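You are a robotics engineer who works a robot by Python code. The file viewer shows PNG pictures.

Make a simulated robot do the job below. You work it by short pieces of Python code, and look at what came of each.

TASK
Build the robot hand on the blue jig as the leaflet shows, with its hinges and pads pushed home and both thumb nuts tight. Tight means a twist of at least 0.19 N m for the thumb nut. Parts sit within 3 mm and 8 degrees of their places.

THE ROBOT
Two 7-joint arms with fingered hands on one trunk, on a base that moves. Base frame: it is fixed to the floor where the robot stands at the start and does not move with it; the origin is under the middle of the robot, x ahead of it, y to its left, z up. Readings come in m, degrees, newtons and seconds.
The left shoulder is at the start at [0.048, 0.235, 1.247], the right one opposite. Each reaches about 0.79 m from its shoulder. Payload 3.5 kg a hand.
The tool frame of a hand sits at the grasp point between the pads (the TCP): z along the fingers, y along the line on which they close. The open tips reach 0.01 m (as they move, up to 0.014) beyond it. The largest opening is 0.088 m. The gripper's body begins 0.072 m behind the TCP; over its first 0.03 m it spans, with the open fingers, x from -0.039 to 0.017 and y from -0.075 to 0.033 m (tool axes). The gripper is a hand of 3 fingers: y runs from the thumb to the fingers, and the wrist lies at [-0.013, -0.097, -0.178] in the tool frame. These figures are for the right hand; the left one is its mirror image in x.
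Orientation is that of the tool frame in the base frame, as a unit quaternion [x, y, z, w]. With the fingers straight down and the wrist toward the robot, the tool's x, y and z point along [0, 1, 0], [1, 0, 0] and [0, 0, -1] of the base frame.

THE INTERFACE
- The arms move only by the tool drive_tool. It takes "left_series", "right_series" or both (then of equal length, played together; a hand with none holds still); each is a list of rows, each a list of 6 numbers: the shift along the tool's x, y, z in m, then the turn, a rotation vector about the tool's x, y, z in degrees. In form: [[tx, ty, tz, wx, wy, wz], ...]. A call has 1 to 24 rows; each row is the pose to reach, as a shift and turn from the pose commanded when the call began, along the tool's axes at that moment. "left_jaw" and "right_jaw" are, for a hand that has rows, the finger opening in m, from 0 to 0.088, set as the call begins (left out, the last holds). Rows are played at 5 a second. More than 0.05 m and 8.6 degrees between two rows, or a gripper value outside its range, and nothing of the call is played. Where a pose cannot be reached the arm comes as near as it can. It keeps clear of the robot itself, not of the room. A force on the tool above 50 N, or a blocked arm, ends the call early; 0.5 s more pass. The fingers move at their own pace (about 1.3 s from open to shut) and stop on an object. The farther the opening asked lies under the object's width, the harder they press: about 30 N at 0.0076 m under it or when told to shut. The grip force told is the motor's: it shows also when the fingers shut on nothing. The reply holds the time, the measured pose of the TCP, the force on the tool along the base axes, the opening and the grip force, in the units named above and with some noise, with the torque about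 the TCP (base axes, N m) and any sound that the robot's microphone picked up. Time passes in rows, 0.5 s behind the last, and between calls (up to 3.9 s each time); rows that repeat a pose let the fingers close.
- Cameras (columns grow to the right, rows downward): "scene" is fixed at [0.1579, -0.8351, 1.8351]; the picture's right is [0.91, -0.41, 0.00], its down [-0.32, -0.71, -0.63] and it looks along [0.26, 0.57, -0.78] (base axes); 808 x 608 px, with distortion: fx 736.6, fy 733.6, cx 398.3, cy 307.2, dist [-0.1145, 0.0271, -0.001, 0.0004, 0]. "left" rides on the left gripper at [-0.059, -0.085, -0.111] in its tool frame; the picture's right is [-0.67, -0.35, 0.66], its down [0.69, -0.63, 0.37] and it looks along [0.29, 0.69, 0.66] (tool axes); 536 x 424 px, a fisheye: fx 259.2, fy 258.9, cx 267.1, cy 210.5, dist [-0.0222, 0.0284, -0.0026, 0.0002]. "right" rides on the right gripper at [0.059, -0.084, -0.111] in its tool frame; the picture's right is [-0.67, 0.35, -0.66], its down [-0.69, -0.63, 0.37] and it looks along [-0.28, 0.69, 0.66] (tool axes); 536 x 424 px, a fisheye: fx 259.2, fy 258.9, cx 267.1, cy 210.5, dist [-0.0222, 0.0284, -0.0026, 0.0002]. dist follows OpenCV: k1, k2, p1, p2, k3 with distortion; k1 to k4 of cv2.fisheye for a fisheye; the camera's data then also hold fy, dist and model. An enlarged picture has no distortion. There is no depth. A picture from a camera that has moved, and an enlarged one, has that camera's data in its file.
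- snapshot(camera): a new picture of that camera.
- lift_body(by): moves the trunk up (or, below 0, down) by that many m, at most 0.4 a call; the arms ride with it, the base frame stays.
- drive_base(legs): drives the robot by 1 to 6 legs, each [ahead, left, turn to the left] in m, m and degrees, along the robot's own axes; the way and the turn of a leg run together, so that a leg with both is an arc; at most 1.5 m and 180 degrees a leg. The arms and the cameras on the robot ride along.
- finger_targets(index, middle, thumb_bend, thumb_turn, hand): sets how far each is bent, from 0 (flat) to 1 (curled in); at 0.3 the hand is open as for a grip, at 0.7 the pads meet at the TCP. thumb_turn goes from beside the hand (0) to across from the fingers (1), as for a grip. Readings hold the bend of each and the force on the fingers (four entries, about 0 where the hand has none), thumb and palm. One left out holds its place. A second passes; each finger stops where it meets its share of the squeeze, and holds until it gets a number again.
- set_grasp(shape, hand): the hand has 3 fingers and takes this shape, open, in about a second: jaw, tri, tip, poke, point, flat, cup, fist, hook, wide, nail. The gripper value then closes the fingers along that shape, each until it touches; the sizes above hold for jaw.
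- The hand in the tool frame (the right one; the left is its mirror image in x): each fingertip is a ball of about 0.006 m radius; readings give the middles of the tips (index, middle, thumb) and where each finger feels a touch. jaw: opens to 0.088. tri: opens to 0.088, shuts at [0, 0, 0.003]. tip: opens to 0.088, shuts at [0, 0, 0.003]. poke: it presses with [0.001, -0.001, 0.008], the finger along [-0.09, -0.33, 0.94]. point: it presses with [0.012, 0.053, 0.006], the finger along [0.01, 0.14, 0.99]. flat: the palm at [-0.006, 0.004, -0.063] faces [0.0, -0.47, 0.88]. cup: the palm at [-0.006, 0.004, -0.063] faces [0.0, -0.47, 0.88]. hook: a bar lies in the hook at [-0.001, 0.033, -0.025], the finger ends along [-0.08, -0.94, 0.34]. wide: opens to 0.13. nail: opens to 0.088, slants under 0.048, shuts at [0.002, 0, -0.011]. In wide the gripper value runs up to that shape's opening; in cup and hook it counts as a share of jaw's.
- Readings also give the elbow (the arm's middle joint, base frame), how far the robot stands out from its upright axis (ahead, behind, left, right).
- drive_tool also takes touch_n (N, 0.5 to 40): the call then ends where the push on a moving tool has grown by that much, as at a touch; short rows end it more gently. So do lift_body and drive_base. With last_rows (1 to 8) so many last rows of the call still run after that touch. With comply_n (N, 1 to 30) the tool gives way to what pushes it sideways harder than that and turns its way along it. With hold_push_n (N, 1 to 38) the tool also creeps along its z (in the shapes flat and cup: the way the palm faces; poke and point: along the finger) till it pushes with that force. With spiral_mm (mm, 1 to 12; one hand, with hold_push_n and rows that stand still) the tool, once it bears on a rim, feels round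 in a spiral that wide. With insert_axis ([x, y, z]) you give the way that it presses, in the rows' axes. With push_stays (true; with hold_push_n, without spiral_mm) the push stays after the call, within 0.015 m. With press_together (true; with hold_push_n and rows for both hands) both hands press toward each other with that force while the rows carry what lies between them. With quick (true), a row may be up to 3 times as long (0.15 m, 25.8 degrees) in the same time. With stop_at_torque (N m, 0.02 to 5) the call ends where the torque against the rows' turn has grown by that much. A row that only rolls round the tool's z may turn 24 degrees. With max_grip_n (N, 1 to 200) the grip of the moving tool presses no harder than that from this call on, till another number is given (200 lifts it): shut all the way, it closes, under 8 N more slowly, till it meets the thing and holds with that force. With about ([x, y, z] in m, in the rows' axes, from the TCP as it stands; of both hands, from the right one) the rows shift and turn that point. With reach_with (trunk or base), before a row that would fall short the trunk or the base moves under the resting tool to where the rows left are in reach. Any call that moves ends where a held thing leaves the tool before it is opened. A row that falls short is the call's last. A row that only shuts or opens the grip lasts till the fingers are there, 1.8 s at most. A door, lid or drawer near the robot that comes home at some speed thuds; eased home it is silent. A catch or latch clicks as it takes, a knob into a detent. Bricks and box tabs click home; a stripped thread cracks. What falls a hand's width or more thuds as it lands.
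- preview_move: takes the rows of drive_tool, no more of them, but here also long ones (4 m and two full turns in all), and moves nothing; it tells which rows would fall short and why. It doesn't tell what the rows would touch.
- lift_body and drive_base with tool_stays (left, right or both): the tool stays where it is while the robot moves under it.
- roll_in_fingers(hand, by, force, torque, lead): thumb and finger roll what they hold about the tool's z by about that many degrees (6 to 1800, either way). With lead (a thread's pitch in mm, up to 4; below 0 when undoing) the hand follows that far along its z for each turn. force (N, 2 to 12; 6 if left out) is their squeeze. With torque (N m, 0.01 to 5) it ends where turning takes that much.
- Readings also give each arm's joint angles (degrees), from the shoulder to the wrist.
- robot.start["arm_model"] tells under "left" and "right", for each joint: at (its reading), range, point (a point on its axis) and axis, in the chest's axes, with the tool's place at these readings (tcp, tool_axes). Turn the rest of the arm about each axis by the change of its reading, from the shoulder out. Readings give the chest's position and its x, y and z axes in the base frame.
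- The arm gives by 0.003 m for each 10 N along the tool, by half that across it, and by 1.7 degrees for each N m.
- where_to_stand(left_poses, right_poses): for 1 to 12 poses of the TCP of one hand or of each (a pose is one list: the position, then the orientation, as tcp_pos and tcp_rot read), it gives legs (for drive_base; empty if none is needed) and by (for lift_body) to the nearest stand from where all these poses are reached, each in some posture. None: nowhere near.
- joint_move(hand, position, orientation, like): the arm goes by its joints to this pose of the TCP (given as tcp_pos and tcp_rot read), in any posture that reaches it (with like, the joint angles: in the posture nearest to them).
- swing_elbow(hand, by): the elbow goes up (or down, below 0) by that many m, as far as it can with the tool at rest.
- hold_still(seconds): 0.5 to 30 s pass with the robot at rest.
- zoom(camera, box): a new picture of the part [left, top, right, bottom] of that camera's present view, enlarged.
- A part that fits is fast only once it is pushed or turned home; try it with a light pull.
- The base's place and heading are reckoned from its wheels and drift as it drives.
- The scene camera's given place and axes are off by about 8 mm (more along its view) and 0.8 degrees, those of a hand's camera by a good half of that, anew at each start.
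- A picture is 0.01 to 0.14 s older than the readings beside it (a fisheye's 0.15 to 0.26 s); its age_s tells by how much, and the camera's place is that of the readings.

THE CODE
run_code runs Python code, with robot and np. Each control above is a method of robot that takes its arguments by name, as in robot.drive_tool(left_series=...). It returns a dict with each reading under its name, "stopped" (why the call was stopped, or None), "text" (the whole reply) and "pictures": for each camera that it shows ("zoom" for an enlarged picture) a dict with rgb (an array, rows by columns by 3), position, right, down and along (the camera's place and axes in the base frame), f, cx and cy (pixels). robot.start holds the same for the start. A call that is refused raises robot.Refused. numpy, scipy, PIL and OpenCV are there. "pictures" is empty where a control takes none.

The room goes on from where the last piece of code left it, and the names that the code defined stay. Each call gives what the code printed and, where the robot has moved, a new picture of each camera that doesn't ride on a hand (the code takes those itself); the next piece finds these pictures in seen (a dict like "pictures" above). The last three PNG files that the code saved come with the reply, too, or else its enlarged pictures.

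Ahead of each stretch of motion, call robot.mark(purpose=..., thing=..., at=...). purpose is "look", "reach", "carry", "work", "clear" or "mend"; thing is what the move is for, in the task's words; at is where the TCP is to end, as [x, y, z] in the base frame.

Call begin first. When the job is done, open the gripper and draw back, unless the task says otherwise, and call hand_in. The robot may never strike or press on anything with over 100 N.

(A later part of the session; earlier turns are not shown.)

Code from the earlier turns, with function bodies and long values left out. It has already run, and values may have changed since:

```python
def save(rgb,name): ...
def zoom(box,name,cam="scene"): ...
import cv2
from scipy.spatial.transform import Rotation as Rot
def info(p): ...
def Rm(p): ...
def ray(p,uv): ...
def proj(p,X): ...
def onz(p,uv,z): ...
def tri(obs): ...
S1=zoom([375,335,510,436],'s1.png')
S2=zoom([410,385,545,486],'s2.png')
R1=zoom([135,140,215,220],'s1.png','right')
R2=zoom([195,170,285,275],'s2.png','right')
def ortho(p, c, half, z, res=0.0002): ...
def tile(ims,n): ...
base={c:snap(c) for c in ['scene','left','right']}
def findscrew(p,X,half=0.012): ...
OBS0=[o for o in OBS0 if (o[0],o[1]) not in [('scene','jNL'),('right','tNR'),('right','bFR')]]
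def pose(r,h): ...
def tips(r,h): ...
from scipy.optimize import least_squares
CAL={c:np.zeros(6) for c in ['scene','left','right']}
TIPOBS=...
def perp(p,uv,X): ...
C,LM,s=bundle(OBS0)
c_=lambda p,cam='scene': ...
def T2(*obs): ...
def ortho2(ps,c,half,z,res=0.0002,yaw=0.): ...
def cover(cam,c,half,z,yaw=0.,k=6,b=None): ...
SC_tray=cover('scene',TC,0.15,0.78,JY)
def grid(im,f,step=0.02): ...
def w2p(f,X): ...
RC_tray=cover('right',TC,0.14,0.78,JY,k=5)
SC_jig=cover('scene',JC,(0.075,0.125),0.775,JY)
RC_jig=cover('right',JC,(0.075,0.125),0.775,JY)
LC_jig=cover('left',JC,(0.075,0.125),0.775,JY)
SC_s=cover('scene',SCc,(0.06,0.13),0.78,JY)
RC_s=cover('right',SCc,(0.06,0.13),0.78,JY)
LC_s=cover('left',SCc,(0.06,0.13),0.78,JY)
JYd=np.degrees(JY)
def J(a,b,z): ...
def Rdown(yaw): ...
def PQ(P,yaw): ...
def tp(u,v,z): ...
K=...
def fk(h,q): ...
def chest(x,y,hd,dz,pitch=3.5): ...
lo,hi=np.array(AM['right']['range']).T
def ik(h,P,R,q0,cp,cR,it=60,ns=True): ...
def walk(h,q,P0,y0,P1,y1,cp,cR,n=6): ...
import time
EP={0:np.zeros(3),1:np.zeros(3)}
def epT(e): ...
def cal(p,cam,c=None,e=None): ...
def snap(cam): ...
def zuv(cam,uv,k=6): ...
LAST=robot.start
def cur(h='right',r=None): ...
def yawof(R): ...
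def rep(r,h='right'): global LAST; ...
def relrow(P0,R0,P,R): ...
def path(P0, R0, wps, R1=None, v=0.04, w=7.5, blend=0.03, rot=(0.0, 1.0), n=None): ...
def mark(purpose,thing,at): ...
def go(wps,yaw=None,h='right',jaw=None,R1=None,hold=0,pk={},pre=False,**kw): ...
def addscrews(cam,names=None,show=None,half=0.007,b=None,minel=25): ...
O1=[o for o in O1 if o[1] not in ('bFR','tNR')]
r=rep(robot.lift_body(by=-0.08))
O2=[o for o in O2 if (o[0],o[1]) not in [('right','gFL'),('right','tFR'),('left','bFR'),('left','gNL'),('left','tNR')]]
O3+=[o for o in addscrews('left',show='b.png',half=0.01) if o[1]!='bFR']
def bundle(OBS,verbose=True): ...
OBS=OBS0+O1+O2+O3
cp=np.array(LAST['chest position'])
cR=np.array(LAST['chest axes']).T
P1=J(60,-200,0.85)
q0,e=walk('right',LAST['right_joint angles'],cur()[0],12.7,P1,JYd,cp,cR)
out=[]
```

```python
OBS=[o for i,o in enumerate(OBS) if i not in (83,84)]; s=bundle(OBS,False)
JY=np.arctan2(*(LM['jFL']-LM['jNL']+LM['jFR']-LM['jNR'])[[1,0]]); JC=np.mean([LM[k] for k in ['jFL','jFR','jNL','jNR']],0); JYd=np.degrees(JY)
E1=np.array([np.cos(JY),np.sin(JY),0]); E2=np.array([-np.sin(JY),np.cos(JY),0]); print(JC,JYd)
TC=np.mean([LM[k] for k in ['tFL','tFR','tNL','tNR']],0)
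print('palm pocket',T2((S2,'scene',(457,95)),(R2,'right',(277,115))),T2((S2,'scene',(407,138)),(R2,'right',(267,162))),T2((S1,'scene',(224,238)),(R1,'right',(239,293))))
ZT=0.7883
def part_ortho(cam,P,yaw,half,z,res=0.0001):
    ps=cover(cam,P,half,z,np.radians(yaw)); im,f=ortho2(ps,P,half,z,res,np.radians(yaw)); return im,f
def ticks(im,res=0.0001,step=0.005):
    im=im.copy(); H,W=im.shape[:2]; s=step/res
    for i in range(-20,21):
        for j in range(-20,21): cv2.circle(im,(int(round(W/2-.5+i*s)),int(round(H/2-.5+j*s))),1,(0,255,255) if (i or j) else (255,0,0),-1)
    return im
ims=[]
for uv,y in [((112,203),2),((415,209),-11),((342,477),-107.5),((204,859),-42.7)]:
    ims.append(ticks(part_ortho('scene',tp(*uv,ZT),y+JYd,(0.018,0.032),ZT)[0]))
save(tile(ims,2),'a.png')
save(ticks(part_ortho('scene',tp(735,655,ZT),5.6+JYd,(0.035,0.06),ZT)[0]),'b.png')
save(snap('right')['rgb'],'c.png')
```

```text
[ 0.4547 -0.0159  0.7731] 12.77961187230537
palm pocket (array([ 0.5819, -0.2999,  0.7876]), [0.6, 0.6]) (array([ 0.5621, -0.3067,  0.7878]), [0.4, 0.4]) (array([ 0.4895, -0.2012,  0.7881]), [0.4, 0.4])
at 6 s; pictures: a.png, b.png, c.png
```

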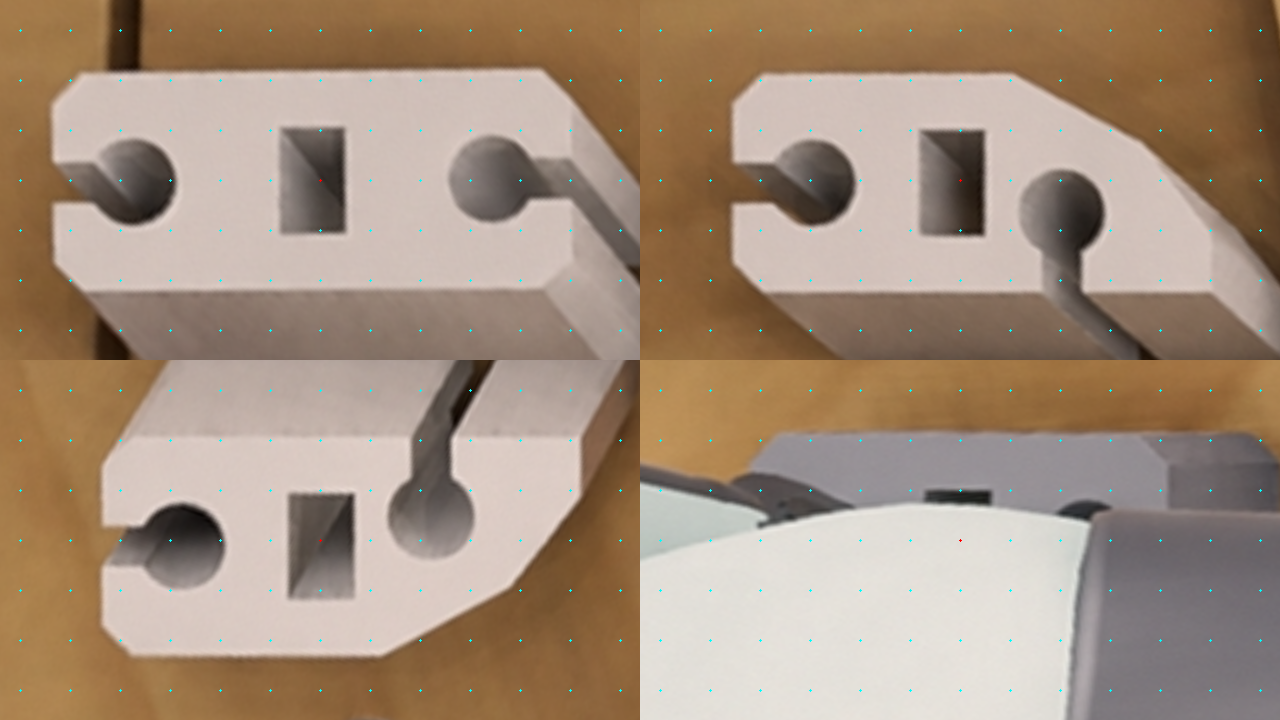

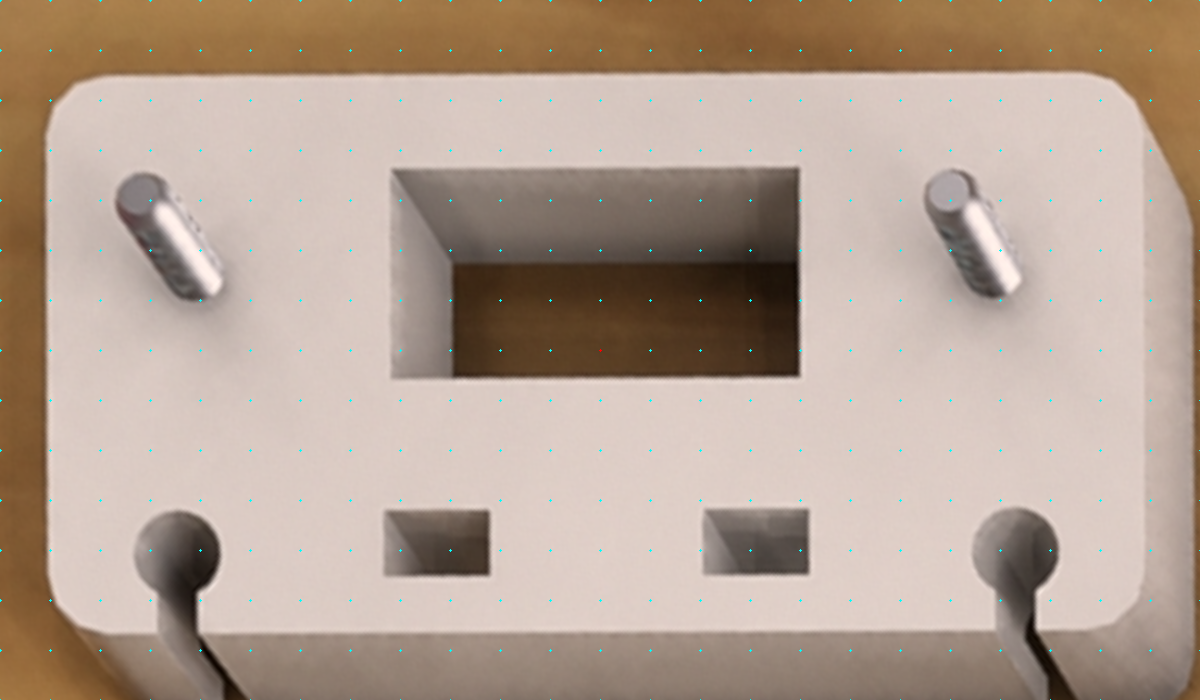

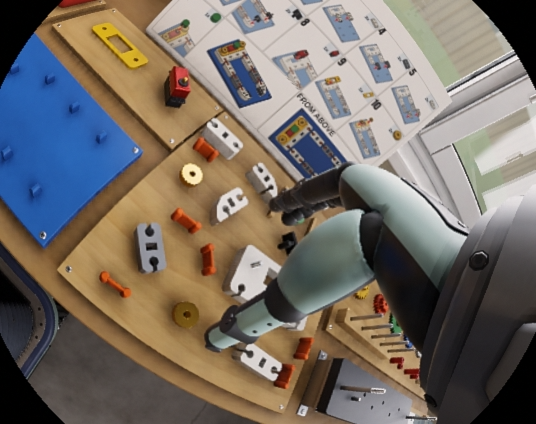

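```python
from scipy.ndimage import map_coordinates, gaussian_filter1d
def poly(pts,z=0,closed=True):
    pts=[np.r_[p,z] if len(p)==2 else np.array(p,float) for p in pts]; n=len(pts)
    return [(pts[i],pts[(i+1)%n]) for i in range(n if closed else n-1)]
def rect(a,b,da,db,z=0): return poly([(a+da/2,b+db/2),(a+da/2,b-db/2),(a-da/2,b-db/2),(a-da/2,b+db/2)],z)
def circ(a,b,r,z=0,gap=None,g=30,n=20):
    t=np.radians(np.linspace(0,360,n+1) if gap is None else np.linspace(gap+g,gap+360-g,n)); return poly([(a+r*np.cos(x),b+r*np.sin(x)) for x in t],z,False)
def keyhole(a,b,ang,L,z=0):
    d=np.array([np.cos(np.radians(ang)),np.sin(np.radians(ang))]); n=np.array([-d[1],d[0]]); c=np.array([a,b])
    return circ(a,b,4.25,z,ang)+[s for k in (1,-1) for s in poly([c+3.8*d+2*k*n,c+L*d+2*k*n],z,False)]
def link(L):
    h=L/2; s=[]
    for k in (1,-1): s+=poly([(2*k,h),(8*k,h),(11*k,h-3),(11*k,3-h),(8*k,-h),(2*k,-h)],0,False)
    return s+rect(0,0,10.6,6.6)+keyhole(0,h-8,90,8)+keyhole(0,8-h,-90,8)
def tipm(k):
    s=poly([(2*k,22),(8*k,22),(11*k,19),(11*k,-6.2),(4*k,-19),(-5*k,-26),(-11*k,-26),(-11*k,-13)],0,False)+poly([(-11*k,-9),(-11*k,19),(-8*k,22),(-2*k,22)],0,False)
    return s+rect(0,0,10.6,6.6)+keyhole(0,14,90,8)+keyhole(-3*k,-11,180 if k>0 else 0,8)
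palm_m=[s for q in [[(28,49),(28,-49)],[(22,55),(-22,55)],[(22,-55),(-22,-55)],[(-28,40),(-28,-40)],[(-28,44),(-28,49)],[(-28,-44),(-28,-49)]] for s in poly(q,0,False)]+rect(8,0,21,41)+rect(-19,16,6.6,10.6)+rect(-19,-16,6.6,10.6)+keyhole(-20,42,180,8)+keyhole(-20,-42,180,8)
def samp(segs,step=1.2):
    X=[];T=[]
    for a,b in segs:
        L=np.linalg.norm(b-a); n=max(1,int(L/step))
        for t in (np.arange(n)+.5)/n:
            if L<3 or .6<t*L<L-.6: X.append(a+t*(b-a)); T.append((b-a)/L)
    return np.array(X)*0.001,np.array(T)
def Rz(d): return Rot.from_euler('z',d,degrees=True).as_matrix()
class Ob:
    def __init__(s,name,segs,P,yaw,step=1.2): s.name=name; s.segs=segs; s.X,s.T=samp(segs,step); s.P=np.array(P,float); s.R=Rz(yaw)
    def yaw(s): return np.degrees(np.arctan2(s.R[1,0],s.R[0,0]))
    def w(s,p): return s.P+s.R@(np.array(p,float)*0.001)
    def __repr__(s): return f"{s.name}: P={s.P} yaw={s.yaw():.2f} up={s.R[:,2].round(3)} jig(a,b,yaw)=({(s.P-JC)@E1*1000:.2f},{(s.P-JC)@E2*1000:.2f},{s.yaw()-JYd:.2f})"
def shiftview(ps,d):
    out=[]
    for p in ps:
        q=dict(p); R=Rot.from_rotvec(d[3:]).as_matrix(); q['position']=p['position']+d[:3]
        for k in ['right','down','along']: q[k]=R@p[k]
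        out.append(q)
    return out
def edges(ps,X,T,rng,thr=2.0):
    # for each model point the strongest edge across it: returns plane normals through the camera, weights
    best=np.zeros(len(X)); idx=np.full(len(X),-1)
    for i,p in enumerate(ps):
        uv=proj(p,X); H,W=p['rgb'].shape[:2]; m=np.minimum(np.minimum(uv[:,0],W-1-uv[:,0]),np.minimum(uv[:,1],H-1-uv[:,1]))-6
        m[((X-p['position'])@p['along'])<0.02]=-1
        k=m>best; best[k]=m[k]; idx[k]=i
    N=np.zeros((len(X),3)); Wt=np.zeros(len(X))
    for i,p in enumerate(ps):
        k=np.where(idx==i)[0]
        if not len(k): continue
        if 'sm' not in p: p['sm']=cv2.GaussianBlur(np.sqrt(p['rgb'].astype(np.float32))*16,(0,0),0.8)
        uv=proj(p,X[k]); t=proj(p,X[k]+T[k]*0.0005)-uv; t/=np.linalg.norm(t,axis=1,keepdims=True)+1e-9; n=np.c_[-t[:,1],t[:,0]]
        ppm=p['f']/np.median((X[k]-p['position'])@p['along'])*0.001; r=max(3,rng*ppm); s=np.arange(-np.ceil(r)-2,np.ceil(r)+2.1,0.5)
        pr=0
        for o in (-1.5,0,1.5):
            G=uv[:,None]+s[None,:,None]*n[:,None]+o*t[:,None]
            pr=pr+cv2.remap(p['sm'],G[...,0].astype(np.float32),G[...,1].astype(np.float32),cv2.INTER_LINEAR,borderMode=cv2.BORDER_REPLICATE)/3
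        g=np.linalg.norm(gaussian_filter1d(pr,2,axis=1,order=1,mode='nearest'),axis=2)*2
        pk=(g>=np.roll(g,1,1))&(g>=np.roll(g,-1,1))&(np.abs(s)<=r)[None]&(g>thr)
        sc=np.where(pk,np.sqrt(g)*np.exp(-(s/r)**2)[None],0); j=np.clip(sc.argmax(1),1,len(s)-2); a=np.arange(len(k))
        den=g[a,j-1]-2*g[a,j]+g[a,j+1]; off=s[j]+0.5*np.clip(0.5*(g[a,j-1]-g[a,j+1])/np.where(np.abs(den)>1e-6,den,-1),-1,1)
        m=uv+off[:,None]*n; R=Rm(p).T
        d1=np.c_[(m[:,0]-p['cx'])/p['f'],(m[:,1]-p['cy'])/p['f'],np.ones(len(k))]@R.T; d2=np.c_[t,np.zeros(len(k))]@R.T
        nn=np.cross(d1,d2); N[k]=nn/np.linalg.norm(nn,axis=1,keepdims=True); Wt[k]=np.where(sc.max(1)>0,np.clip(g[a,j]/8,0.2,1),0)
    return N,Wt
FREE=[3,3,1,1,1,4]; FLAT=[3,3,.02,.01,.01,4]; CAMSD=[1,1,1,.12,.12,.12]
def fit(views,obs,osd,vsd=None,rngs=(2.5,2,1.2,.8,.5,.4),verbose=True):
    # obs: objects; osd: their prior sd (mm, deg) or None when fixed; vsd likewise for the views. Moves objects, returns the moved views
    vsd=vsd or [None]*len(views); u=np.array([.001]*3+[np.pi/180]*3); no=len(obs); nv=len(views)
    sd=np.array([np.array(s if s is not None else [1e-4]*6)*u for s in list(osd)+list(vsd)]).ravel(); x=np.zeros(6*(no+nv))
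    for ps in views:
        for p in ps:
            if 'sm' not in p: p['sm']=cv2.GaussianBlur(np.sqrt(p['rgb'].astype(np.float32))*16,(0,0),0.8)
    P0=[o.P.copy() for o in obs]; R0=[o.R.copy() for o in obs]
    for rng in rngs:
      for rpt in range(2):
        Js=[];rs=[];ws=[];tag=[]
        for vi,ps in enumerate(views):
            V=shiftview(ps,x[6*(no+vi):6*(no+vi)+6]); C=V[0]['position']
            for oi,o in enumerate(obs):
                X=o.P+o.X@o.R.T; N,W=edges(V,X,o.T@o.R.T,rng); k=W>0
                if not k.any(): continue
                X,N,W=X[k],N[k],W[k]; Jm=np.zeros((len(X),len(x)))
                Jm[:,6*oi:6*oi+3]=N; Jm[:,6*oi+3:6*oi+6]=np.cross(X-o.P,N); c=6*(no+vi); Jm[:,c:c+3]=-N; Jm[:,c+3:c+6]=np.cross(N,X-C)
                Js.append(Jm); rs.append(((X-C)*N).sum(1)); ws.append(W); tag+=[(vi,oi)]*len(X)
        Jm=np.vstack(Js)*sd; r=np.concatenate(rs); W=np.concatenate(ws); dx=np.zeros(len(x))
        for it in range(6):
            e=r+Jm@dx; w=W/(1+(e/(0.00025*rng+0.00003))**2)**(1 if it<2 else 2)/0.0004**2
            H=Jm.T@(Jm*w[:,None])+np.eye(len(x)); dx=-np.linalg.solve(H,Jm.T@(w*r)+x/sd)
        x+=dx*sd
        for oi,o in enumerate(obs): o.P=P0[oi]+x[6*oi:6*oi+3]; o.R=Rot.from_rotvec(x[6*oi+3:6*oi+6]).as_matrix()@R0[oi]
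    e=r+Jm@dx; tag=np.array(tag); ps_=np.sqrt(np.diag(np.linalg.inv(H)))*sd
    if verbose:
        for oi,o in enumerate(obs):
            inl=[int(((tag[:,0]==vi)&(tag[:,1]==oi)&(np.abs(e)<0.0002)).sum()) for vi in range(nv)]
            if osd[oi] is not None: print(o,'d',(x[6*oi:6*oi+6]/u).round(2),'sd',(ps_[6*oi:6*oi+6]/u).round(2),'in',inl,'/',len(o.X))
            elif verbose>1: print(o.name,'in',inl,'/',len(o.X))
        for vi in range(nv):
            if vsd[vi] is not None: print(' view',vi,(x[6*(no+vi):6*(no+vi)+6]/u).round(2))
    global VD; VD=[x[6*(no+vi):6*(no+vi)+6].copy() for vi in range(nv)]
    return [shiftview(ps,VD[vi]) for vi,ps in enumerate(views)]
def overlay(ps,obs,c,half,z,yaw=None,res=0.00015,col=(0,255,0)):
    im,f=ortho2(ps,c,half,z,res,np.radians(JYd if yaw is None else yaw)); C=ps[0]['position']
    for o in obs:
        X=o.P+o.X@o.R.T; Y=C+(X-C)*((z-C[2])/(X[:,2]-C[2]))[:,None]; O=f(0,0); M=np.linalg.inv(np.stack([(f(1,0)-O)[:2],(f(0,1)-O)[:2]],1))
        for u,v in (Y[:,:2]-O[:2])@M.T:
            if 0<u<im.shape[1]-1 and 0<v<im.shape[0]-1: cv2.circle(im,(int(round(u)),int(round(v))),1,col,-1)
    return im
# the first pictures, brought into the refined calibration
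def recal(ps,cam,raw):
    q=cal(raw,cam); return [dict(p,position=q['position'],right=q['right'],down=q['down'],along=q['along']) for p in ps]
SC_tray=recal(SC_tray,'scene',base['scene']); SC_jig=recal(SC_jig,'scene',base['scene']); SC_s=recal(SC_s,'scene',base['scene'])
RC_tray=recal(RC_tray,'right',base['right']); RC_jig=recal(RC_jig,'right',base['right']); RC_s=recal(RC_s,'right',base['right']); LC_jig=recal(LC_jig,'left',base['left']); LC_s=recal(LC_s,'left',base['left'])
OB={}
for n,m,uv,y in [('palm',palm_m,(735,657),5.6),('w1',link(52),(112,203),2),('w2',link(52),(820,970),-3.5),('g1',link(42),(204,859),-42.7),('g2',link(42),(887,320),84.5),('tipA',tipm(1),(415,209),-11),('tipB',tipm(-1),(342,477),-107.5)]:
    OB[n]=Ob(n,m,tp(*uv,0.788),y+JYd)
RC2=cover('right',TC,0.14,0.78,JY,k=5)
t0=time.time(); V=fit([SC_tray,RC_tray,RC2],list(OB.values()),[[3,3,2,.01,.01,4]]*7,[None,CAMSD,CAMSD]); print(time.time()-t0)
save(overlay(V[0],OB.values(),TC,0.14,0.788,res=0.00025),'a.png'); save(overlay(V[2],OB.values(),TC,0.14,0.788,res=0.00025),'b.png')
```

```text
palm: P=[ 0.5715 -0.3239  0.7872] yaw=18.61 up=[0. 0. 1.] jig(a,b,yaw)=(45.73,-326.18,5.83) d [ 0.5   0.98 -0.75 -0.    0.    0.23] sd [0.15 0.19 0.39 0.01 0.01 0.05] in [427, 422, 196] / 431
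w1: P=[ 0.6479 -0.1465  0.7871] yaw=15.25 up=[0. 0. 1.] jig(a,b,yaw)=(159.55,-170.06,2.47) d [ 0.38  1.57 -0.94 -0.    0.    0.47] sd [0.2  0.26 0.41 0.01 0.01 0.12] in [175, 179, 178] / 180
w2: P=[ 0.4997 -0.3617  0.7872] yaw=9.05 up=[ 0. -0.  1.] jig(a,b,yaw)=(-32.63,-347.19,-3.73) d [ 0.41  1.04 -0.78  0.    0.   -0.23] sd [0.14 0.18 0.4  0.01 0.01 0.1 ] in [179, 180, 174] / 180
g1: P=[ 0.4928 -0.2054  0.787 ] yaw=-30.34 up=[0. 0. 1.] jig(a,b,yaw)=(-4.74,-193.19,-43.12) d [ 0.24  1.06 -0.96 -0.    0.   -0.42] sd [0.13 0.22 0.37 0.01 0.01 0.14] in [151, 158, 159] / 160
g2: P=[ 0.662  -0.3421  0.7874] yaw=96.77 up=[ 0. -0.  1.] jig(a,b,yaw)=(129.97,-363.98,83.99) d [ 0.48  1.36 -0.63  0.    0.   -0.51] sd [0.21 0.2  0.43 0.01 0.01 0.17] in [158, 155, 0] / 160
tipA: P=[ 0.663  -0.2208  0.7871] yaw=1.82 up=[ 0. -0.  1.] jig(a,b,yaw)=(157.79,-245.93,-10.96) d [ 0.29  1.42 -0.88  0.    0.    0.04] sd [0.2  0.23 0.41 0.01 0.01 0.15] in [162, 167, 158] / 167
tipB: P=[ 0.5937 -0.2178  0.7871] yaw=-94.80 up=[ 0. -0.  1.] jig(a,b,yaw)=(90.91,-227.62,-107.58) d [ 0.39  1.36 -0.92  0.    0.   -0.08] sd [0.17 0.22 0.38 0.01 0.01 0.13] in [163, 149, 164] / 167
 view 1 [-0.33  0.98 -0.03  0.01 -0.07  0.05]
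 view 2 [-0.48  1.68 -1.03 -0.05  0.1   0.02]
0.8440048694610596
at 6 s; pictures: a.png, b.png
```

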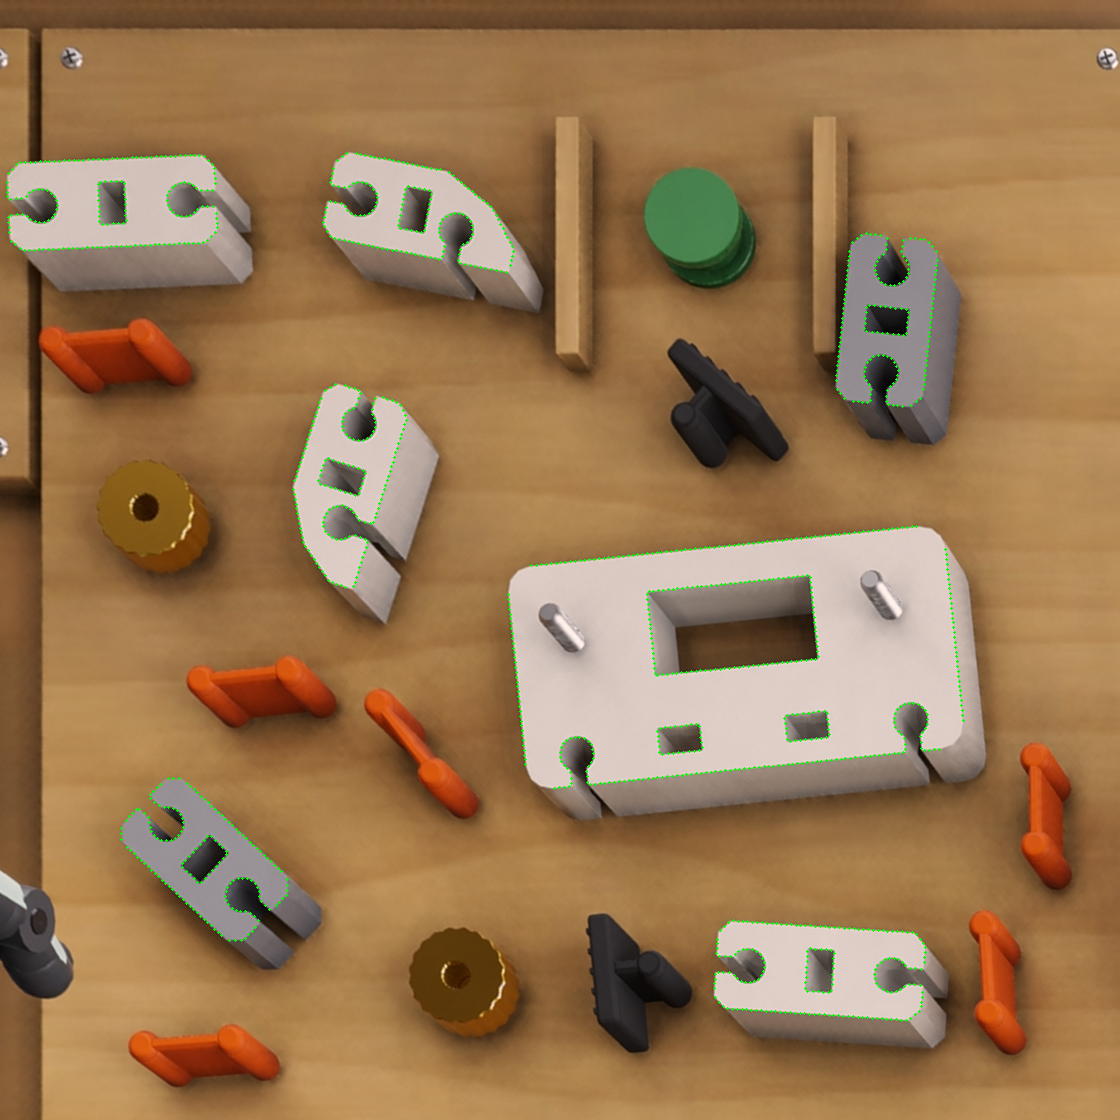

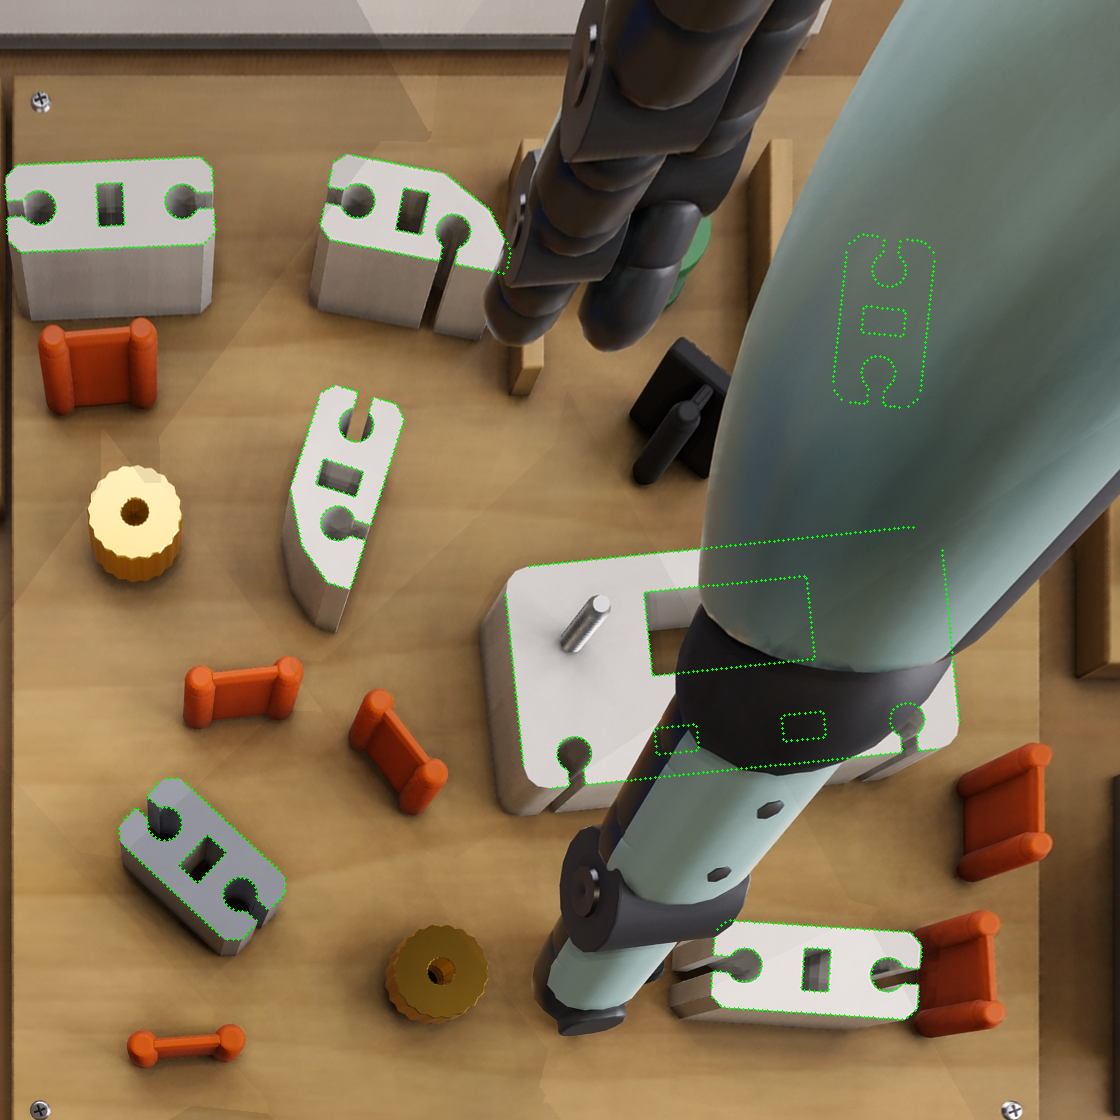

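```python
ims=[]
RJ2=cover('right',J(0,-55,.775),(0.06,0.05),0.775,JY)
b=cal(snap('right'),'right')
for ab in [(-42,-82),(42,-82)]:
    ims.append(zuv('right',proj(b,J(*ab,0.776))[0],10)['rgb'])
b=cal(snap('left'),'left')
for ab in [(-16,61),(-42,20)]:
    ims.append(zuv('left',proj(b,J(*ab,0.776))[0],10)['rgb'])
save(tile(ims,2),'a.png')
ims=[]
for z in [0.7715,0.7795]:
  for ps in [SC_jig,RC_jig,LC_jig,RJ2]:
    ims.append(ticks(ortho2(ps,J(42,-82,z),0.015,z,0.0001,JY)[0]))
save(tile(ims,4),'b.png')
```

```text
at 6 s; pictures: a.png, b.png
```

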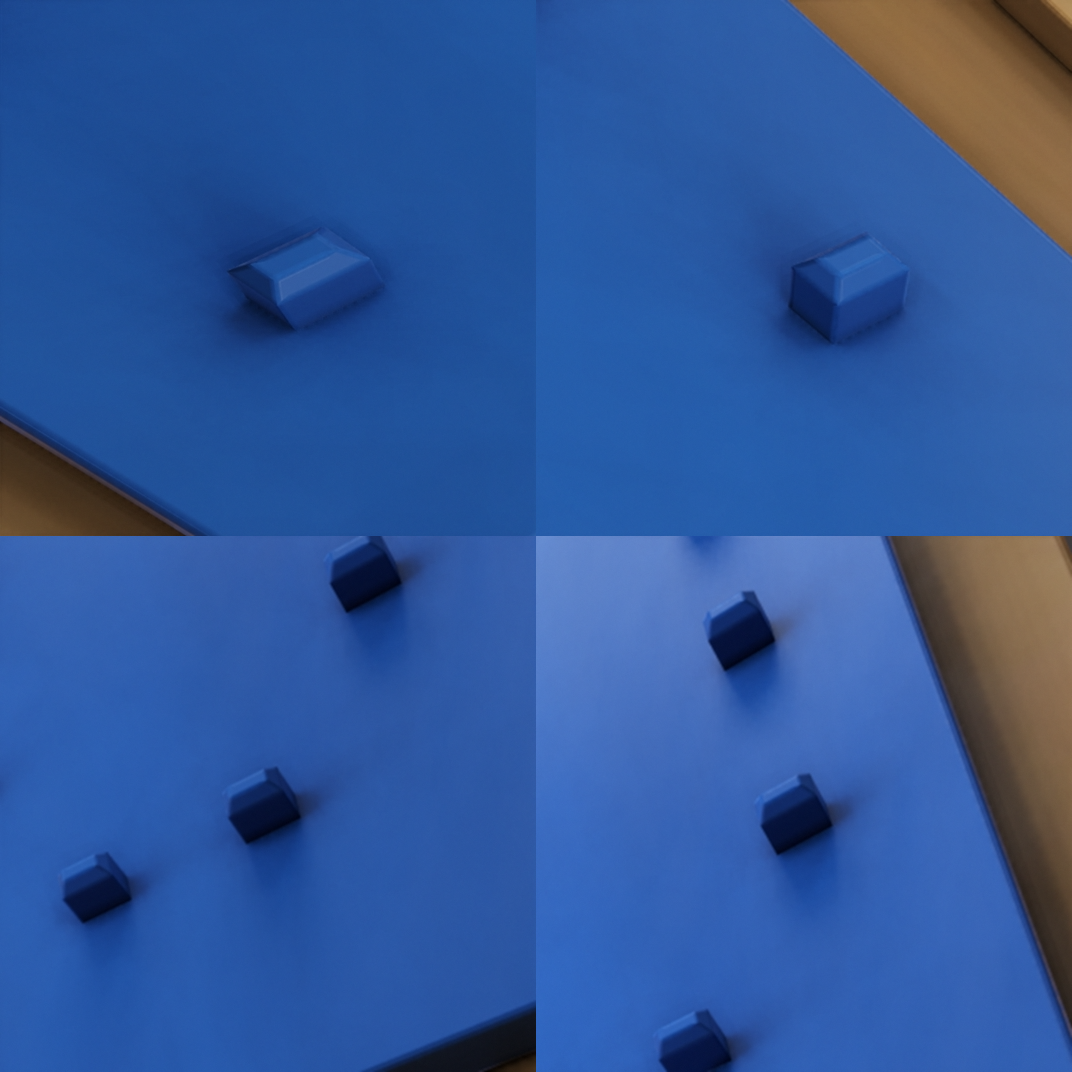

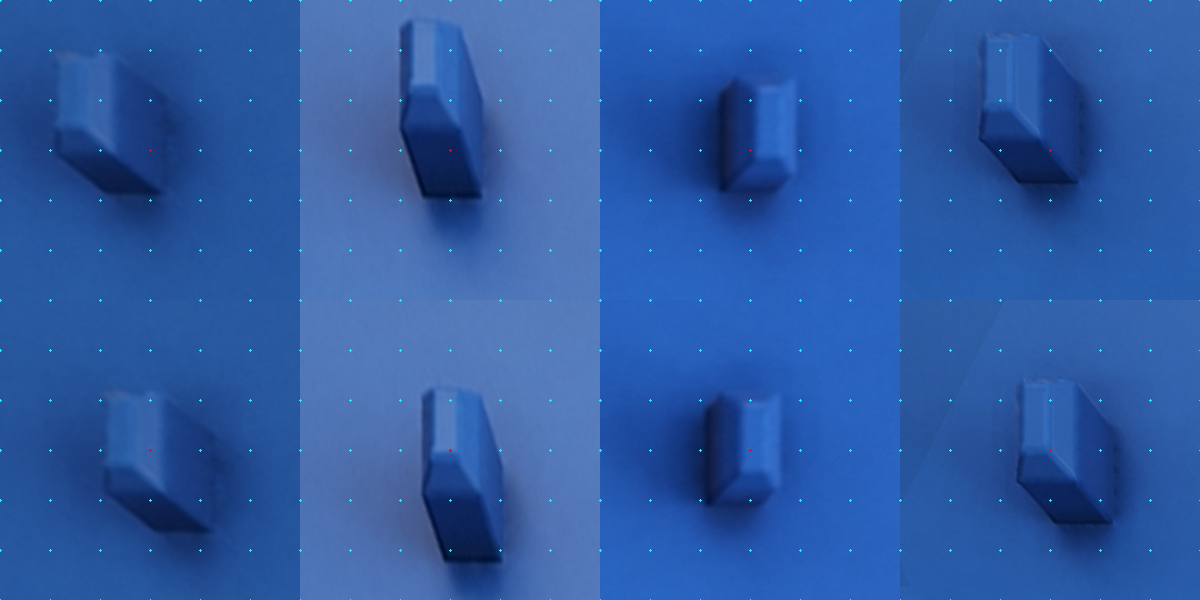

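```python
PEGS=[(16,61),(-16,61)]+[(a,b) for a in (42,-42) for b in (20,-33,-82)]
def samp(segs,step=1.2):
    X=[];T=[];N=[]
    for sg in segs:
        a,b=sg[:2]; n_=sg[2] if len(sg)>2 else np.zeros(3)
        L=np.linalg.norm(b-a); n=max(1,int(L/step))
        for t in (np.arange(n)+.5)/n:
            if L<3 or .6<t*L<L-.6: X.append(a+t*(b-a)); T.append((b-a)/L); N.append(n_)
    return np.array(X)*0.001,np.array(T),np.array(N,float)
def Obinit(s,name,segs,P,yaw,step=1.2): s.name=name; s.segs=segs; s.X,s.T,s.N=samp(segs,step); s.P=np.array(P,float); s.R=Rz(yaw)
Ob.__init__=Obinit
for o in OB.values(): o.N=np.zeros_like(o.X)
def outn(segs,c):
    out=[]
    for a,b in segs:
        t=b-a; n=np.array([t[1],-t[0],0.]); n/=np.linalg.norm(n); out.append((a,b,n if n[:2]@((a+b)[:2]/2-np.array(c))>0 else -n))
    return out
def boxside(a,b,da,db,z0,z1):
    s=outn(rect(a,b,da,db,z0),(a,b))
    for i in (1,-1):
        for j in (1,-1):
            p=np.array([a+i*da/2,b+j*db/2,z0]); q=p.copy(); q[2]=z1; s+=[(p,q,np.array([i,0,0.])),(p,q,np.array([0,j,0.]))]
    return s
def peg_m(a,b,h=7.5): return boxside(a,b,10,6,0,h)+outn(rect(a,b,10,6,h),(a,b))
import inspect
def vis(o,C):
    X=o.P+o.X@o.R.T; d=C-X; d/=np.linalg.norm(d,axis=1,keepdims=True); return (np.abs(o.N).sum(1)==0)|(((o.N@o.R.T)*d).sum(1)>0.08)
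def fit(views,obs,osd,vsd=None,rngs=(2.5,2,1.2,.8,.5,.4),verbose=True,pts=None):
    vsd=vsd or [None]*len(views); u=np.array([.001]*3+[np.pi/180]*3); no=len(obs); nv=len(views)
    sd=np.array([np.array(s if s is not None else [1e-4]*6)*u for s in list(osd)+list(vsd)]).ravel(); x=np.zeros(6*(no+nv))
    for ps in views:
        for p in ps:
            if 'sm' not in p: p['sm']=cv2.GaussianBlur(np.sqrt(p['rgb'].astype(np.float32))*16,(0,0),0.8)
    P0=[o.P.copy() for o in obs]; R0=[o.R.copy() for o in obs]
    for rng in rngs:
      for rpt in range(2):
        Js=[];rs=[];ws=[];tag=[]
        for vi,ps in enumerate(views):
            d=x[6*(no+vi):6*(no+vi)+6]; V=shiftview(ps,d); C=V[0]['position']; c=6*(no+vi)
            for oi,o in enumerate(obs):
                X=o.P+o.X@o.R.T; N,W=edges(V,X,o.T@o.R.T,rng); k=(W>0)&vis(o,C)
                if not k.any(): continue
                X,N,W=X[k],N[k],W[k]; Jm=np.zeros((len(X),len(x)))
                Jm[:,6*oi:6*oi+3]=N; Jm[:,6*oi+3:6*oi+6]=np.cross(X-o.P,N); Jm[:,c:c+3]=-N; Jm[:,c+3:c+6]=np.cross(N,X-C)
                Js.append(Jm); rs.append(((X-C)*N).sum(1)); ws.append(W); tag+=[(vi,oi)]*len(X)
            for X,dr in (pts[vi] if pts else []):
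                dr=Rot.from_rotvec(d[3:]).apply(dr); a=np.cross(dr,[.3,.5,.8]); a/=np.linalg.norm(a); N=np.array([a,np.cross(dr,a)])
                Jm=np.zeros((2,len(x))); Jm[:,c:c+3]=-N; Jm[:,c+3:c+6]=np.cross(N,X-C); Js.append(Jm); rs.append(N@(X-C)); ws.append(np.full(2,8.)); tag+=[(vi,-1)]*2
        Jm=np.vstack(Js)*sd; r=np.concatenate(rs); W=np.concatenate(ws); dx=np.zeros(len(x)); tag=np.array(tag)
        for it in range(6):
            e=r+Jm@dx; w=W/(1+(e/np.where(tag[:,1]<0,0.0004*rng+0.0003,0.00025*rng+0.00003))**2)**(1 if it<2 else 2)/0.0004**2
            H=Jm.T@(Jm*w[:,None])+np.eye(len(x)); dx=-np.linalg.solve(H,Jm.T@(w*r)+x/sd)
        x+=dx*sd
        for oi,o in enumerate(obs): o.P=P0[oi]+x[6*oi:6*oi+3]; o.R=Rot.from_rotvec(x[6*oi+3:6*oi+6]).as_matrix()@R0[oi]
    e=r+Jm@dx; ps_=np.sqrt(np.diag(np.linalg.inv(H)))*sd
    if verbose:
        for oi,o in enumerate(obs):
            inl=[int(((tag[:,0]==vi)&(tag[:,1]==oi)&(np.abs(e)<0.0002)).sum()) for vi in range(nv)]
            if osd[oi] is not None: print(o,'d',(x[6*oi:6*oi+6]/u).round(2),'sd',(ps_[6*oi:6*oi+6]/u).round(2),'in',inl,'/',len(o.X))
            elif verbose>1: print(o.name,'in',inl,'/',len(o.X))
        for vi in range(nv):
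            k=(tag[:,0]==vi)&(tag[:,1]<0)
            if vsd[vi] is not None: print(' view',vi,(x[6*(no+vi):6*(no+vi)+6]/u).round(2),'screws',(1000*np.linalg.norm(e[k].reshape(-1,2),axis=1)).round(1))
    global VD; VD=[x[6*(no+vi):6*(no+vi)+6].copy() for vi in range(nv)]
    return [shiftview(ps,VD[vi]) for vi,ps in enumerate(views)]
def raypts(obs,cam,pos=None): return [(LM[o[1]],ray(cal(o[2],cam),o[3])[1]) for o in obs if o[0]==cam and (pos is None or np.linalg.norm(o[2]['position']-pos)<0.002)]
JIG=Ob('jig',[s for p in PEGS for s in peg_m(*p)],np.r_[JC[:2],0.7712],JYd,0.8)
LJ2=cover('left',JC,(0.06,0.1),0.775,JY); RJ2=cover('right',JC,(0.06,0.1),0.775,JY)
V=fit([SC_jig,RC_jig,LC_jig,RJ2,LJ2],[JIG],[[2,2,2,.01,.01,.3]],[CAMSD]*5,pts=[raypts(OBS0,'scene'),raypts(OBS0,'right'),raypts(OBS0,'left'),raypts(O3,'right'),raypts(OBS[-8:],'left')],rngs=(1.5,1,.7,.5,.4))
def overlay(ps,obs,c,half,z,yaw=None,res=0.00015,col=(0,255,0)):
    im,f=ortho2(ps,c,half,z,res,np.radians(JYd if yaw is None else yaw)); C=ps[0]['position']
    for o in obs:
        X=(o.P+o.X@o.R.T)[vis(o,C)]; Y=C+(X-C)*((z-C[2])/(X[:,2]-C[2]))[:,None]; O=f(0,0); M=np.linalg.inv(np.stack([(f(1,0)-O)[:2],(f(0,1)-O)[:2]],1))
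        for u,v in (Y[:,:2]-O[:2])@M.T:
            if 0<u<im.shape[1]-1 and 0<v<im.shape[0]-1: cv2.circle(im,(int(round(u)),int(round(v))),1,col,-1)
    return im
save(tile([overlay(v,[JIG],J(*p,0.775),0.011,0.775,res=0.0001) for p in [PEGS[1],PEGS[2],PEGS[3],PEGS[4]] for v in V],5),'a.png')
```

```text
jig: P=[ 0.4546 -0.0154  0.7738] yaw=12.74 up=[-0.  0.  1.] jig(a,b,yaw)=(-0.04,0.50,-0.04) d [-0.15  0.48  2.63 -0.   -0.   -0.04] sd [0.04 0.05 0.08 0.01 0.01 0.02] in [241, 345, 101, 309, 172] / 928
 view 0 [-0.    0.03  0.18 -0.    0.   -0.  ] screws [0.2 0.  0.1 0.1 0.1 0.1 0.  0.1 0.  0.1 0.  0.1 0.  0.  0. ]
 view 1 [-0.07  0.21  0.58  0.04 -0.04  0.06] screws [0.  0.  0.1 0.2 0.1 0.1 0.  0.2 0.1 0.1 0.  0. ]
 view 2 [-0.95 -0.68  1.12  0.07 -0.02 -0.02] screws [0.  0.1 0.  0.1 0.1 0.1 0.1 0.1]
 view 3 [-0.61  0.86 -0.62 -0.    0.07  0.02] screws [0.  0.1 0.1 0.1 0.1 0.1 0.  0.1]
 view 4 [ 1.61 -0.23 -1.54  0.02  0.09  0.05] screws [0.1 0.  0.1 0.1 0.2 0.  0.  0.1]
at 6 s; pictures: a.png
```

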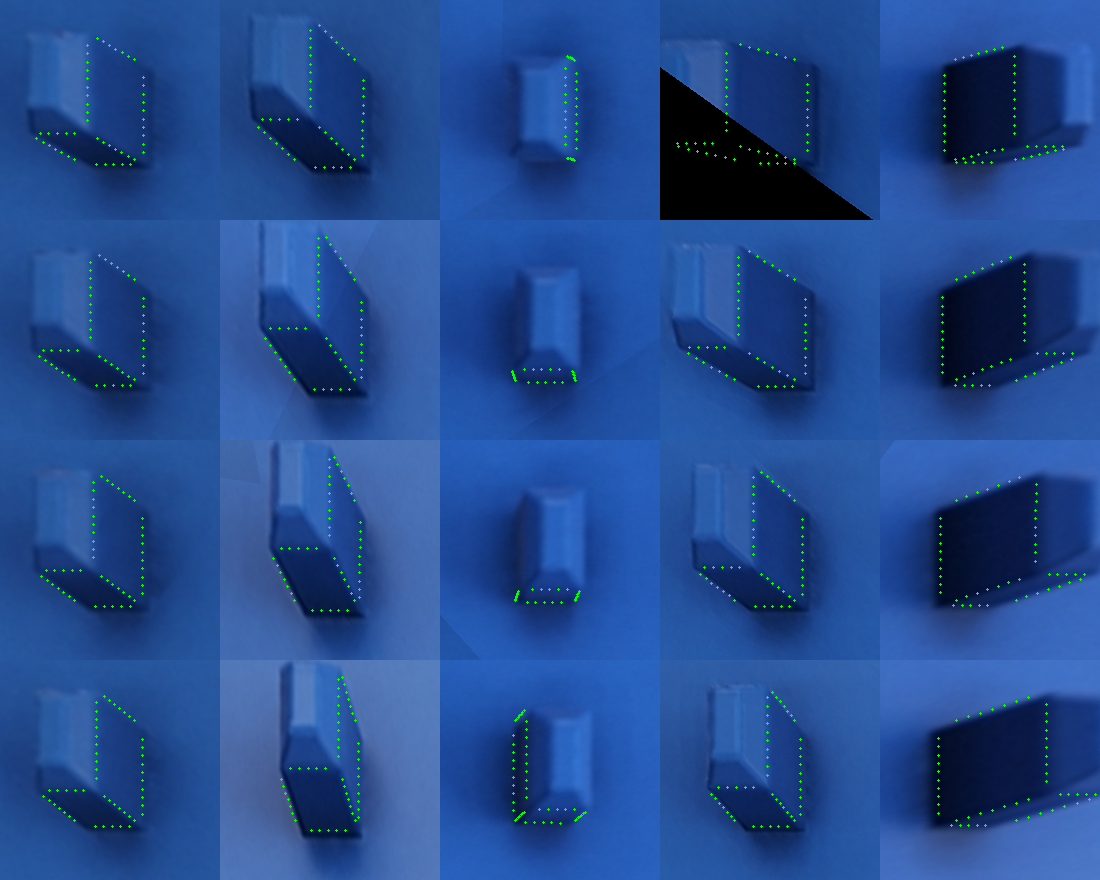

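```python
JIG=Ob('jig',[s for p in PEGS for s in peg_m(*p,9)],np.r_[JC[:2],0.7723],JYd,0.8)
V=fit([SC_jig,RC_jig,LC_jig,RJ2,LJ2],[JIG],[[2,2,2,.01,.01,.3]],[CAMSD]*5,pts=[raypts(OBS0,'scene'),raypts(OBS0,'right'),raypts(OBS0,'left'),raypts(O3,'right'),raypts(OBS[-8:],'left')],rngs=(1,.7,.5,.4))
save(tile([overlay(v,[JIG],J(*p,0.775),0.013,0.779,res=0.00012) for p in [PEGS[1],PEGS[2],PEGS[3],PEGS[4]] for v in V],5),'a.png')
VT=fit([SC_tray,RC_tray,RC2],list(OB.values()),[[3,3,2,.01,.01,4]]*7,[CAMSD]*3,pts=[raypts(OBS0,'scene'),raypts(OBS0,'right'),raypts(O3,'right')],rngs=(2,1,.7,.5,.4))
for n in ['w1','palm','w2']:
    o=OB[n]; hw,hl=(28,40) if n=='palm' else (11,20)
    bo=Ob(n+'bottom',poly([(-hw,hl),(-hw,-hl)],0,False),o.P-[0,0,0.018],o.yaw()); fit(VT[1:2],[bo],[[.01,.01,3,.01,.01,.01]],rngs=(1.5,1,.5))
```

```text
jig: P=[ 0.4545 -0.0157  0.7728] yaw=12.73 up=[-0.  0.  1.] jig(a,b,yaw)=(-0.17,0.26,-0.04) d [-0.23  0.21  0.5  -0.   -0.   -0.04] sd [0.04 0.05 0.07 0.01 0.01 0.02] in [283, 445, 117, 338, 298] / 1056
 view 0 [ 0.01  0.04  0.24 -0.01  0.   -0.  ] screws [0.2 0.  0.1 0.1 0.1 0.1 0.  0.1 0.  0.1 0.  0.1 0.  0.  0. ]
 view 1 [ 0.04  0.06  0.61  0.05 -0.03  0.07] screws [0.1 0.  0.1 0.2 0.  0.1 0.  0.3 0.1 0.  0.1 0. ]
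 view 2 [-0.97 -0.65  1.14  0.07 -0.02 -0.02] screws [0.1 0.1 0.  0.  0.1 0.1 0.1 0.1]
 view 3 [-0.51  0.81 -0.46  0.    0.1   0.03] screws [0.  0.1 0.1 0.1 0.1 0.1 0.  0.1]
 view 4 [ 1.55 -0.1  -1.64  0.01  0.08  0.05] screws [0.1 0.  0.  0.1 0.2 0.  0.  0.1]
palm: P=[ 0.5713 -0.3243  0.7879] yaw=18.60 up=[0. 0. 1.] jig(a,b,yaw)=(45.42,-326.55,5.82) d [-0.21 -0.43  0.67  0.    0.   -0.  ] sd [0.07 0.05 0.1  0.01 0.01 0.05] in [419, 423, 194] / 431
w1: P=[ 0.6476 -0.1471  0.7879] yaw=15.23 up=[0. 0. 1.] jig(a,b,yaw)=(159.08,-170.57,2.45) d [-0.35 -0.6   0.85 -0.    0.   -0.02] sd [0.1  0.07 0.12 0.01 0.01 0.12] in [175, 179, 176] / 180
w2: P=[ 0.4995 -0.3621  0.7879] yaw=9.04 up=[ 0. -0.  1.] jig(a,b,yaw)=(-32.88,-347.51,-3.73) d [-0.17 -0.36  0.64  0.    0.   -0.  ] sd [0.07 0.07 0.13 0.01 0.01 0.1 ] in [180, 180, 175] / 180
g1: P=[ 0.4926 -0.2059  0.7879] yaw=-30.35 up=[0. 0. 1.] jig(a,b,yaw)=(-5.05,-193.66,-43.13) d [-0.2  -0.53  0.82 -0.    0.   -0.01] sd [0.08 0.07 0.14 0.01 0.01 0.14] in [158, 157, 159] / 160
g2: P=[ 0.6617 -0.3425  0.7881] yaw=96.78 up=[ 0. -0.  1.] jig(a,b,yaw)=(129.59,-364.28,84.00) d [-0.3  -0.38  0.69  0.    0.    0.  ] sd [0.1  0.06 0.11 0.01 0.01 0.17] in [158, 156, 0] / 160
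tipA: P=[ 0.6627 -0.2214  0.7879] yaw=1.79 up=[ 0. -0.  1.] jig(a,b,yaw)=(157.34,-246.36,-10.99) d [-0.34 -0.52  0.79  0.    0.   -0.03] sd [0.09 0.06 0.11 0.01 0.01 0.15] in [162, 167, 158] / 167
tipB: P=[ 0.5934 -0.2183  0.7879] yaw=-94.80 up=[0. 0. 1.] jig(a,b,yaw)=(90.49,-228.07,-107.58) d [-0.31 -0.53  0.82 -0.    0.    0.  ] sd [0.09 0.05 0.11 0.01 0.01 0.13] in [163, 149, 164] / 167
 view 0 [-0.05 -0.22  0.05  0.   -0.    0.  ] screws [0.2 0.1 0.1 0.1 0.  0.2 0.1 0.1 0.  0.1 0.  0.1 0.  0.1 0.1]
 view 1 [-0.28  0.31  0.37  0.04 -0.07  0.05] screws [0.1 0.1 0.1 0.1 0.1 0.  0.1 0.3 0.1 0.1 0.1 0. ]
 view 2 [-0.6   1.07 -0.59 -0.02  0.07  0.01] screws [0.1 0.  0.  0.1 0.1 0.1 0.1 0.1]
w1bottom: P=[ 0.6476 -0.1471  0.7704] yaw=15.23 up=[ 0. -0.  1.] jig(a,b,yaw)=(159.08,-170.57,2.45) d [ 0.    0.    0.47  0.    0.   -0.  ] sd [0.01 0.01 0.15 0.01 0.01 0.01] in [20] / 33
palmbottom: P=[ 0.5713 -0.3243  0.7704] yaw=18.60 up=[-0.  0.  1.] jig(a,b,yaw)=(45.42,-326.55,5.82) d [ 0.    0.    0.47 -0.   -0.    0.  ] sd [0.01 0.01 0.09 0.01 0.01 0.01] in [65] / 66
w2bottom: P=[ 0.4995 -0.3621  0.7704] yaw=9.04 up=[ 0. -0.  1.] jig(a,b,yaw)=(-32.88,-347.51,-3.73) d [ 0.    0.    0.52  0.    0.   -0.  ] sd [0.01 0.01 0.14 0.01 0.01 0.01] in [33] / 33
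at 6 s; pictures: a.png
```

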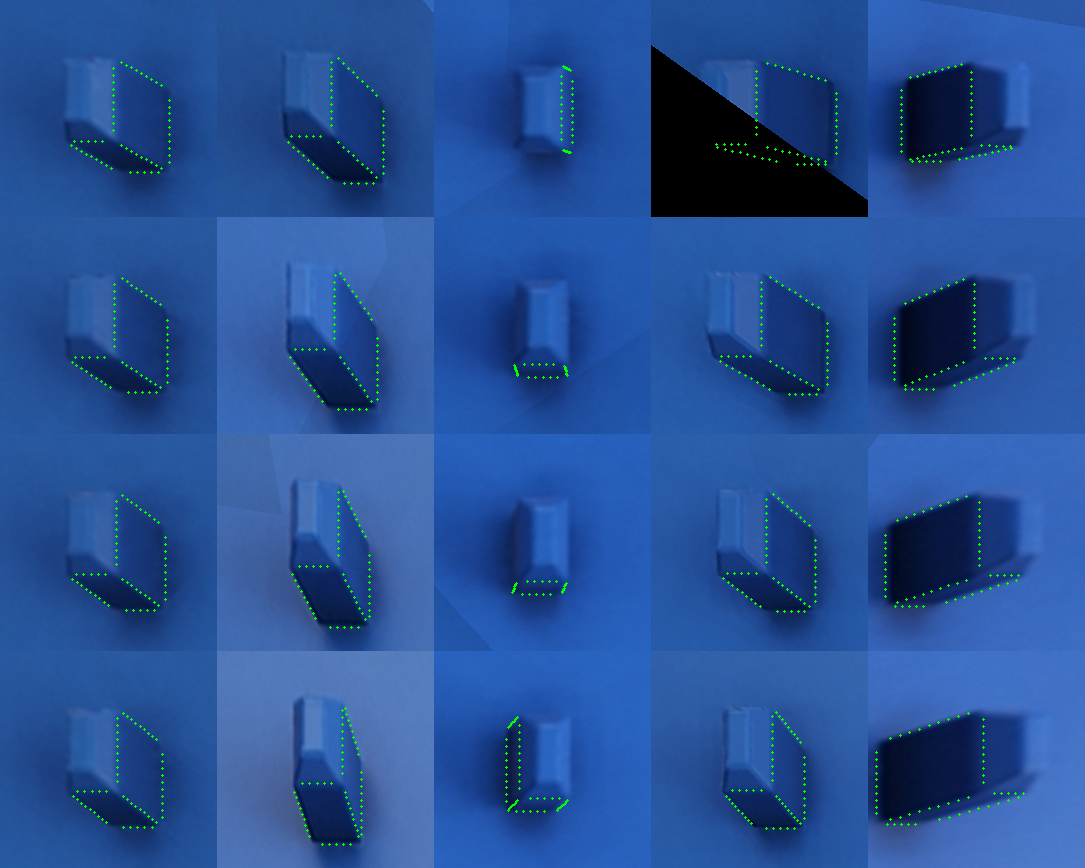

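```python
JC=JIG.P.copy(); JYd=JIG.yaw(); JY=np.radians(JYd); E1=JIG.R[:,0]*[1,1,0]; E2=JIG.R[:,1]*[1,1,0]; ZJ=JC[2]; ZTR=0.770
CT=[]
def logct(h='right'):
    b=snap(h); P,R=pose(LAST,h); c=R.T@(b['position']-P); Rc=R.T@Rm(b).T; CT.append((h,c,Rc)); print('cam in tool',c*1000,Rc[:,2]); return b
logct()
o=OB['palm']; G=np.r_[o.w((0,0,0))[:2],0.787]
mark('reach','palm',G)
r=go([G+[0,0,0.045],G+[0,0,0.022]],o.yaw(),jaw=0.076); print(r['right_fingertips'],r['chest position'])
b=logct(); save(b['rgb'],'a.png')
```

```text
cam in tool [  58.7309  -84.0061 -110.4582] [-0.2868  0.6934  0.661 ]
t=8.4 P=[ 0.5707 -0.3249  0.8106] yaw=18.73 z=[-0.002 -0.006 -1.   ] F=[0.0, -1.0, 0.4] T=[0.0, 0.02, -0.04] w=0.0767 g=0.1 q=[-2.7, 41.1, 8.4, 120.5, 63.8, -84.3, 31.9] stop=None
  > right joints allow a turn about the tool's z of: [130.0, -270.0]
[[0.005, 0.0441, 0.0044], [-0.0087, 0.0438, 0.0032], [0.0006, -0.0448, 0.0031]] [0.1067, -0.0482, 1.1525]
cam in tool [  58.7182  -85.4192 -111.1864] [-0.2838  0.6951  0.6605]
at 8 s; pictures: scene, a.png
```

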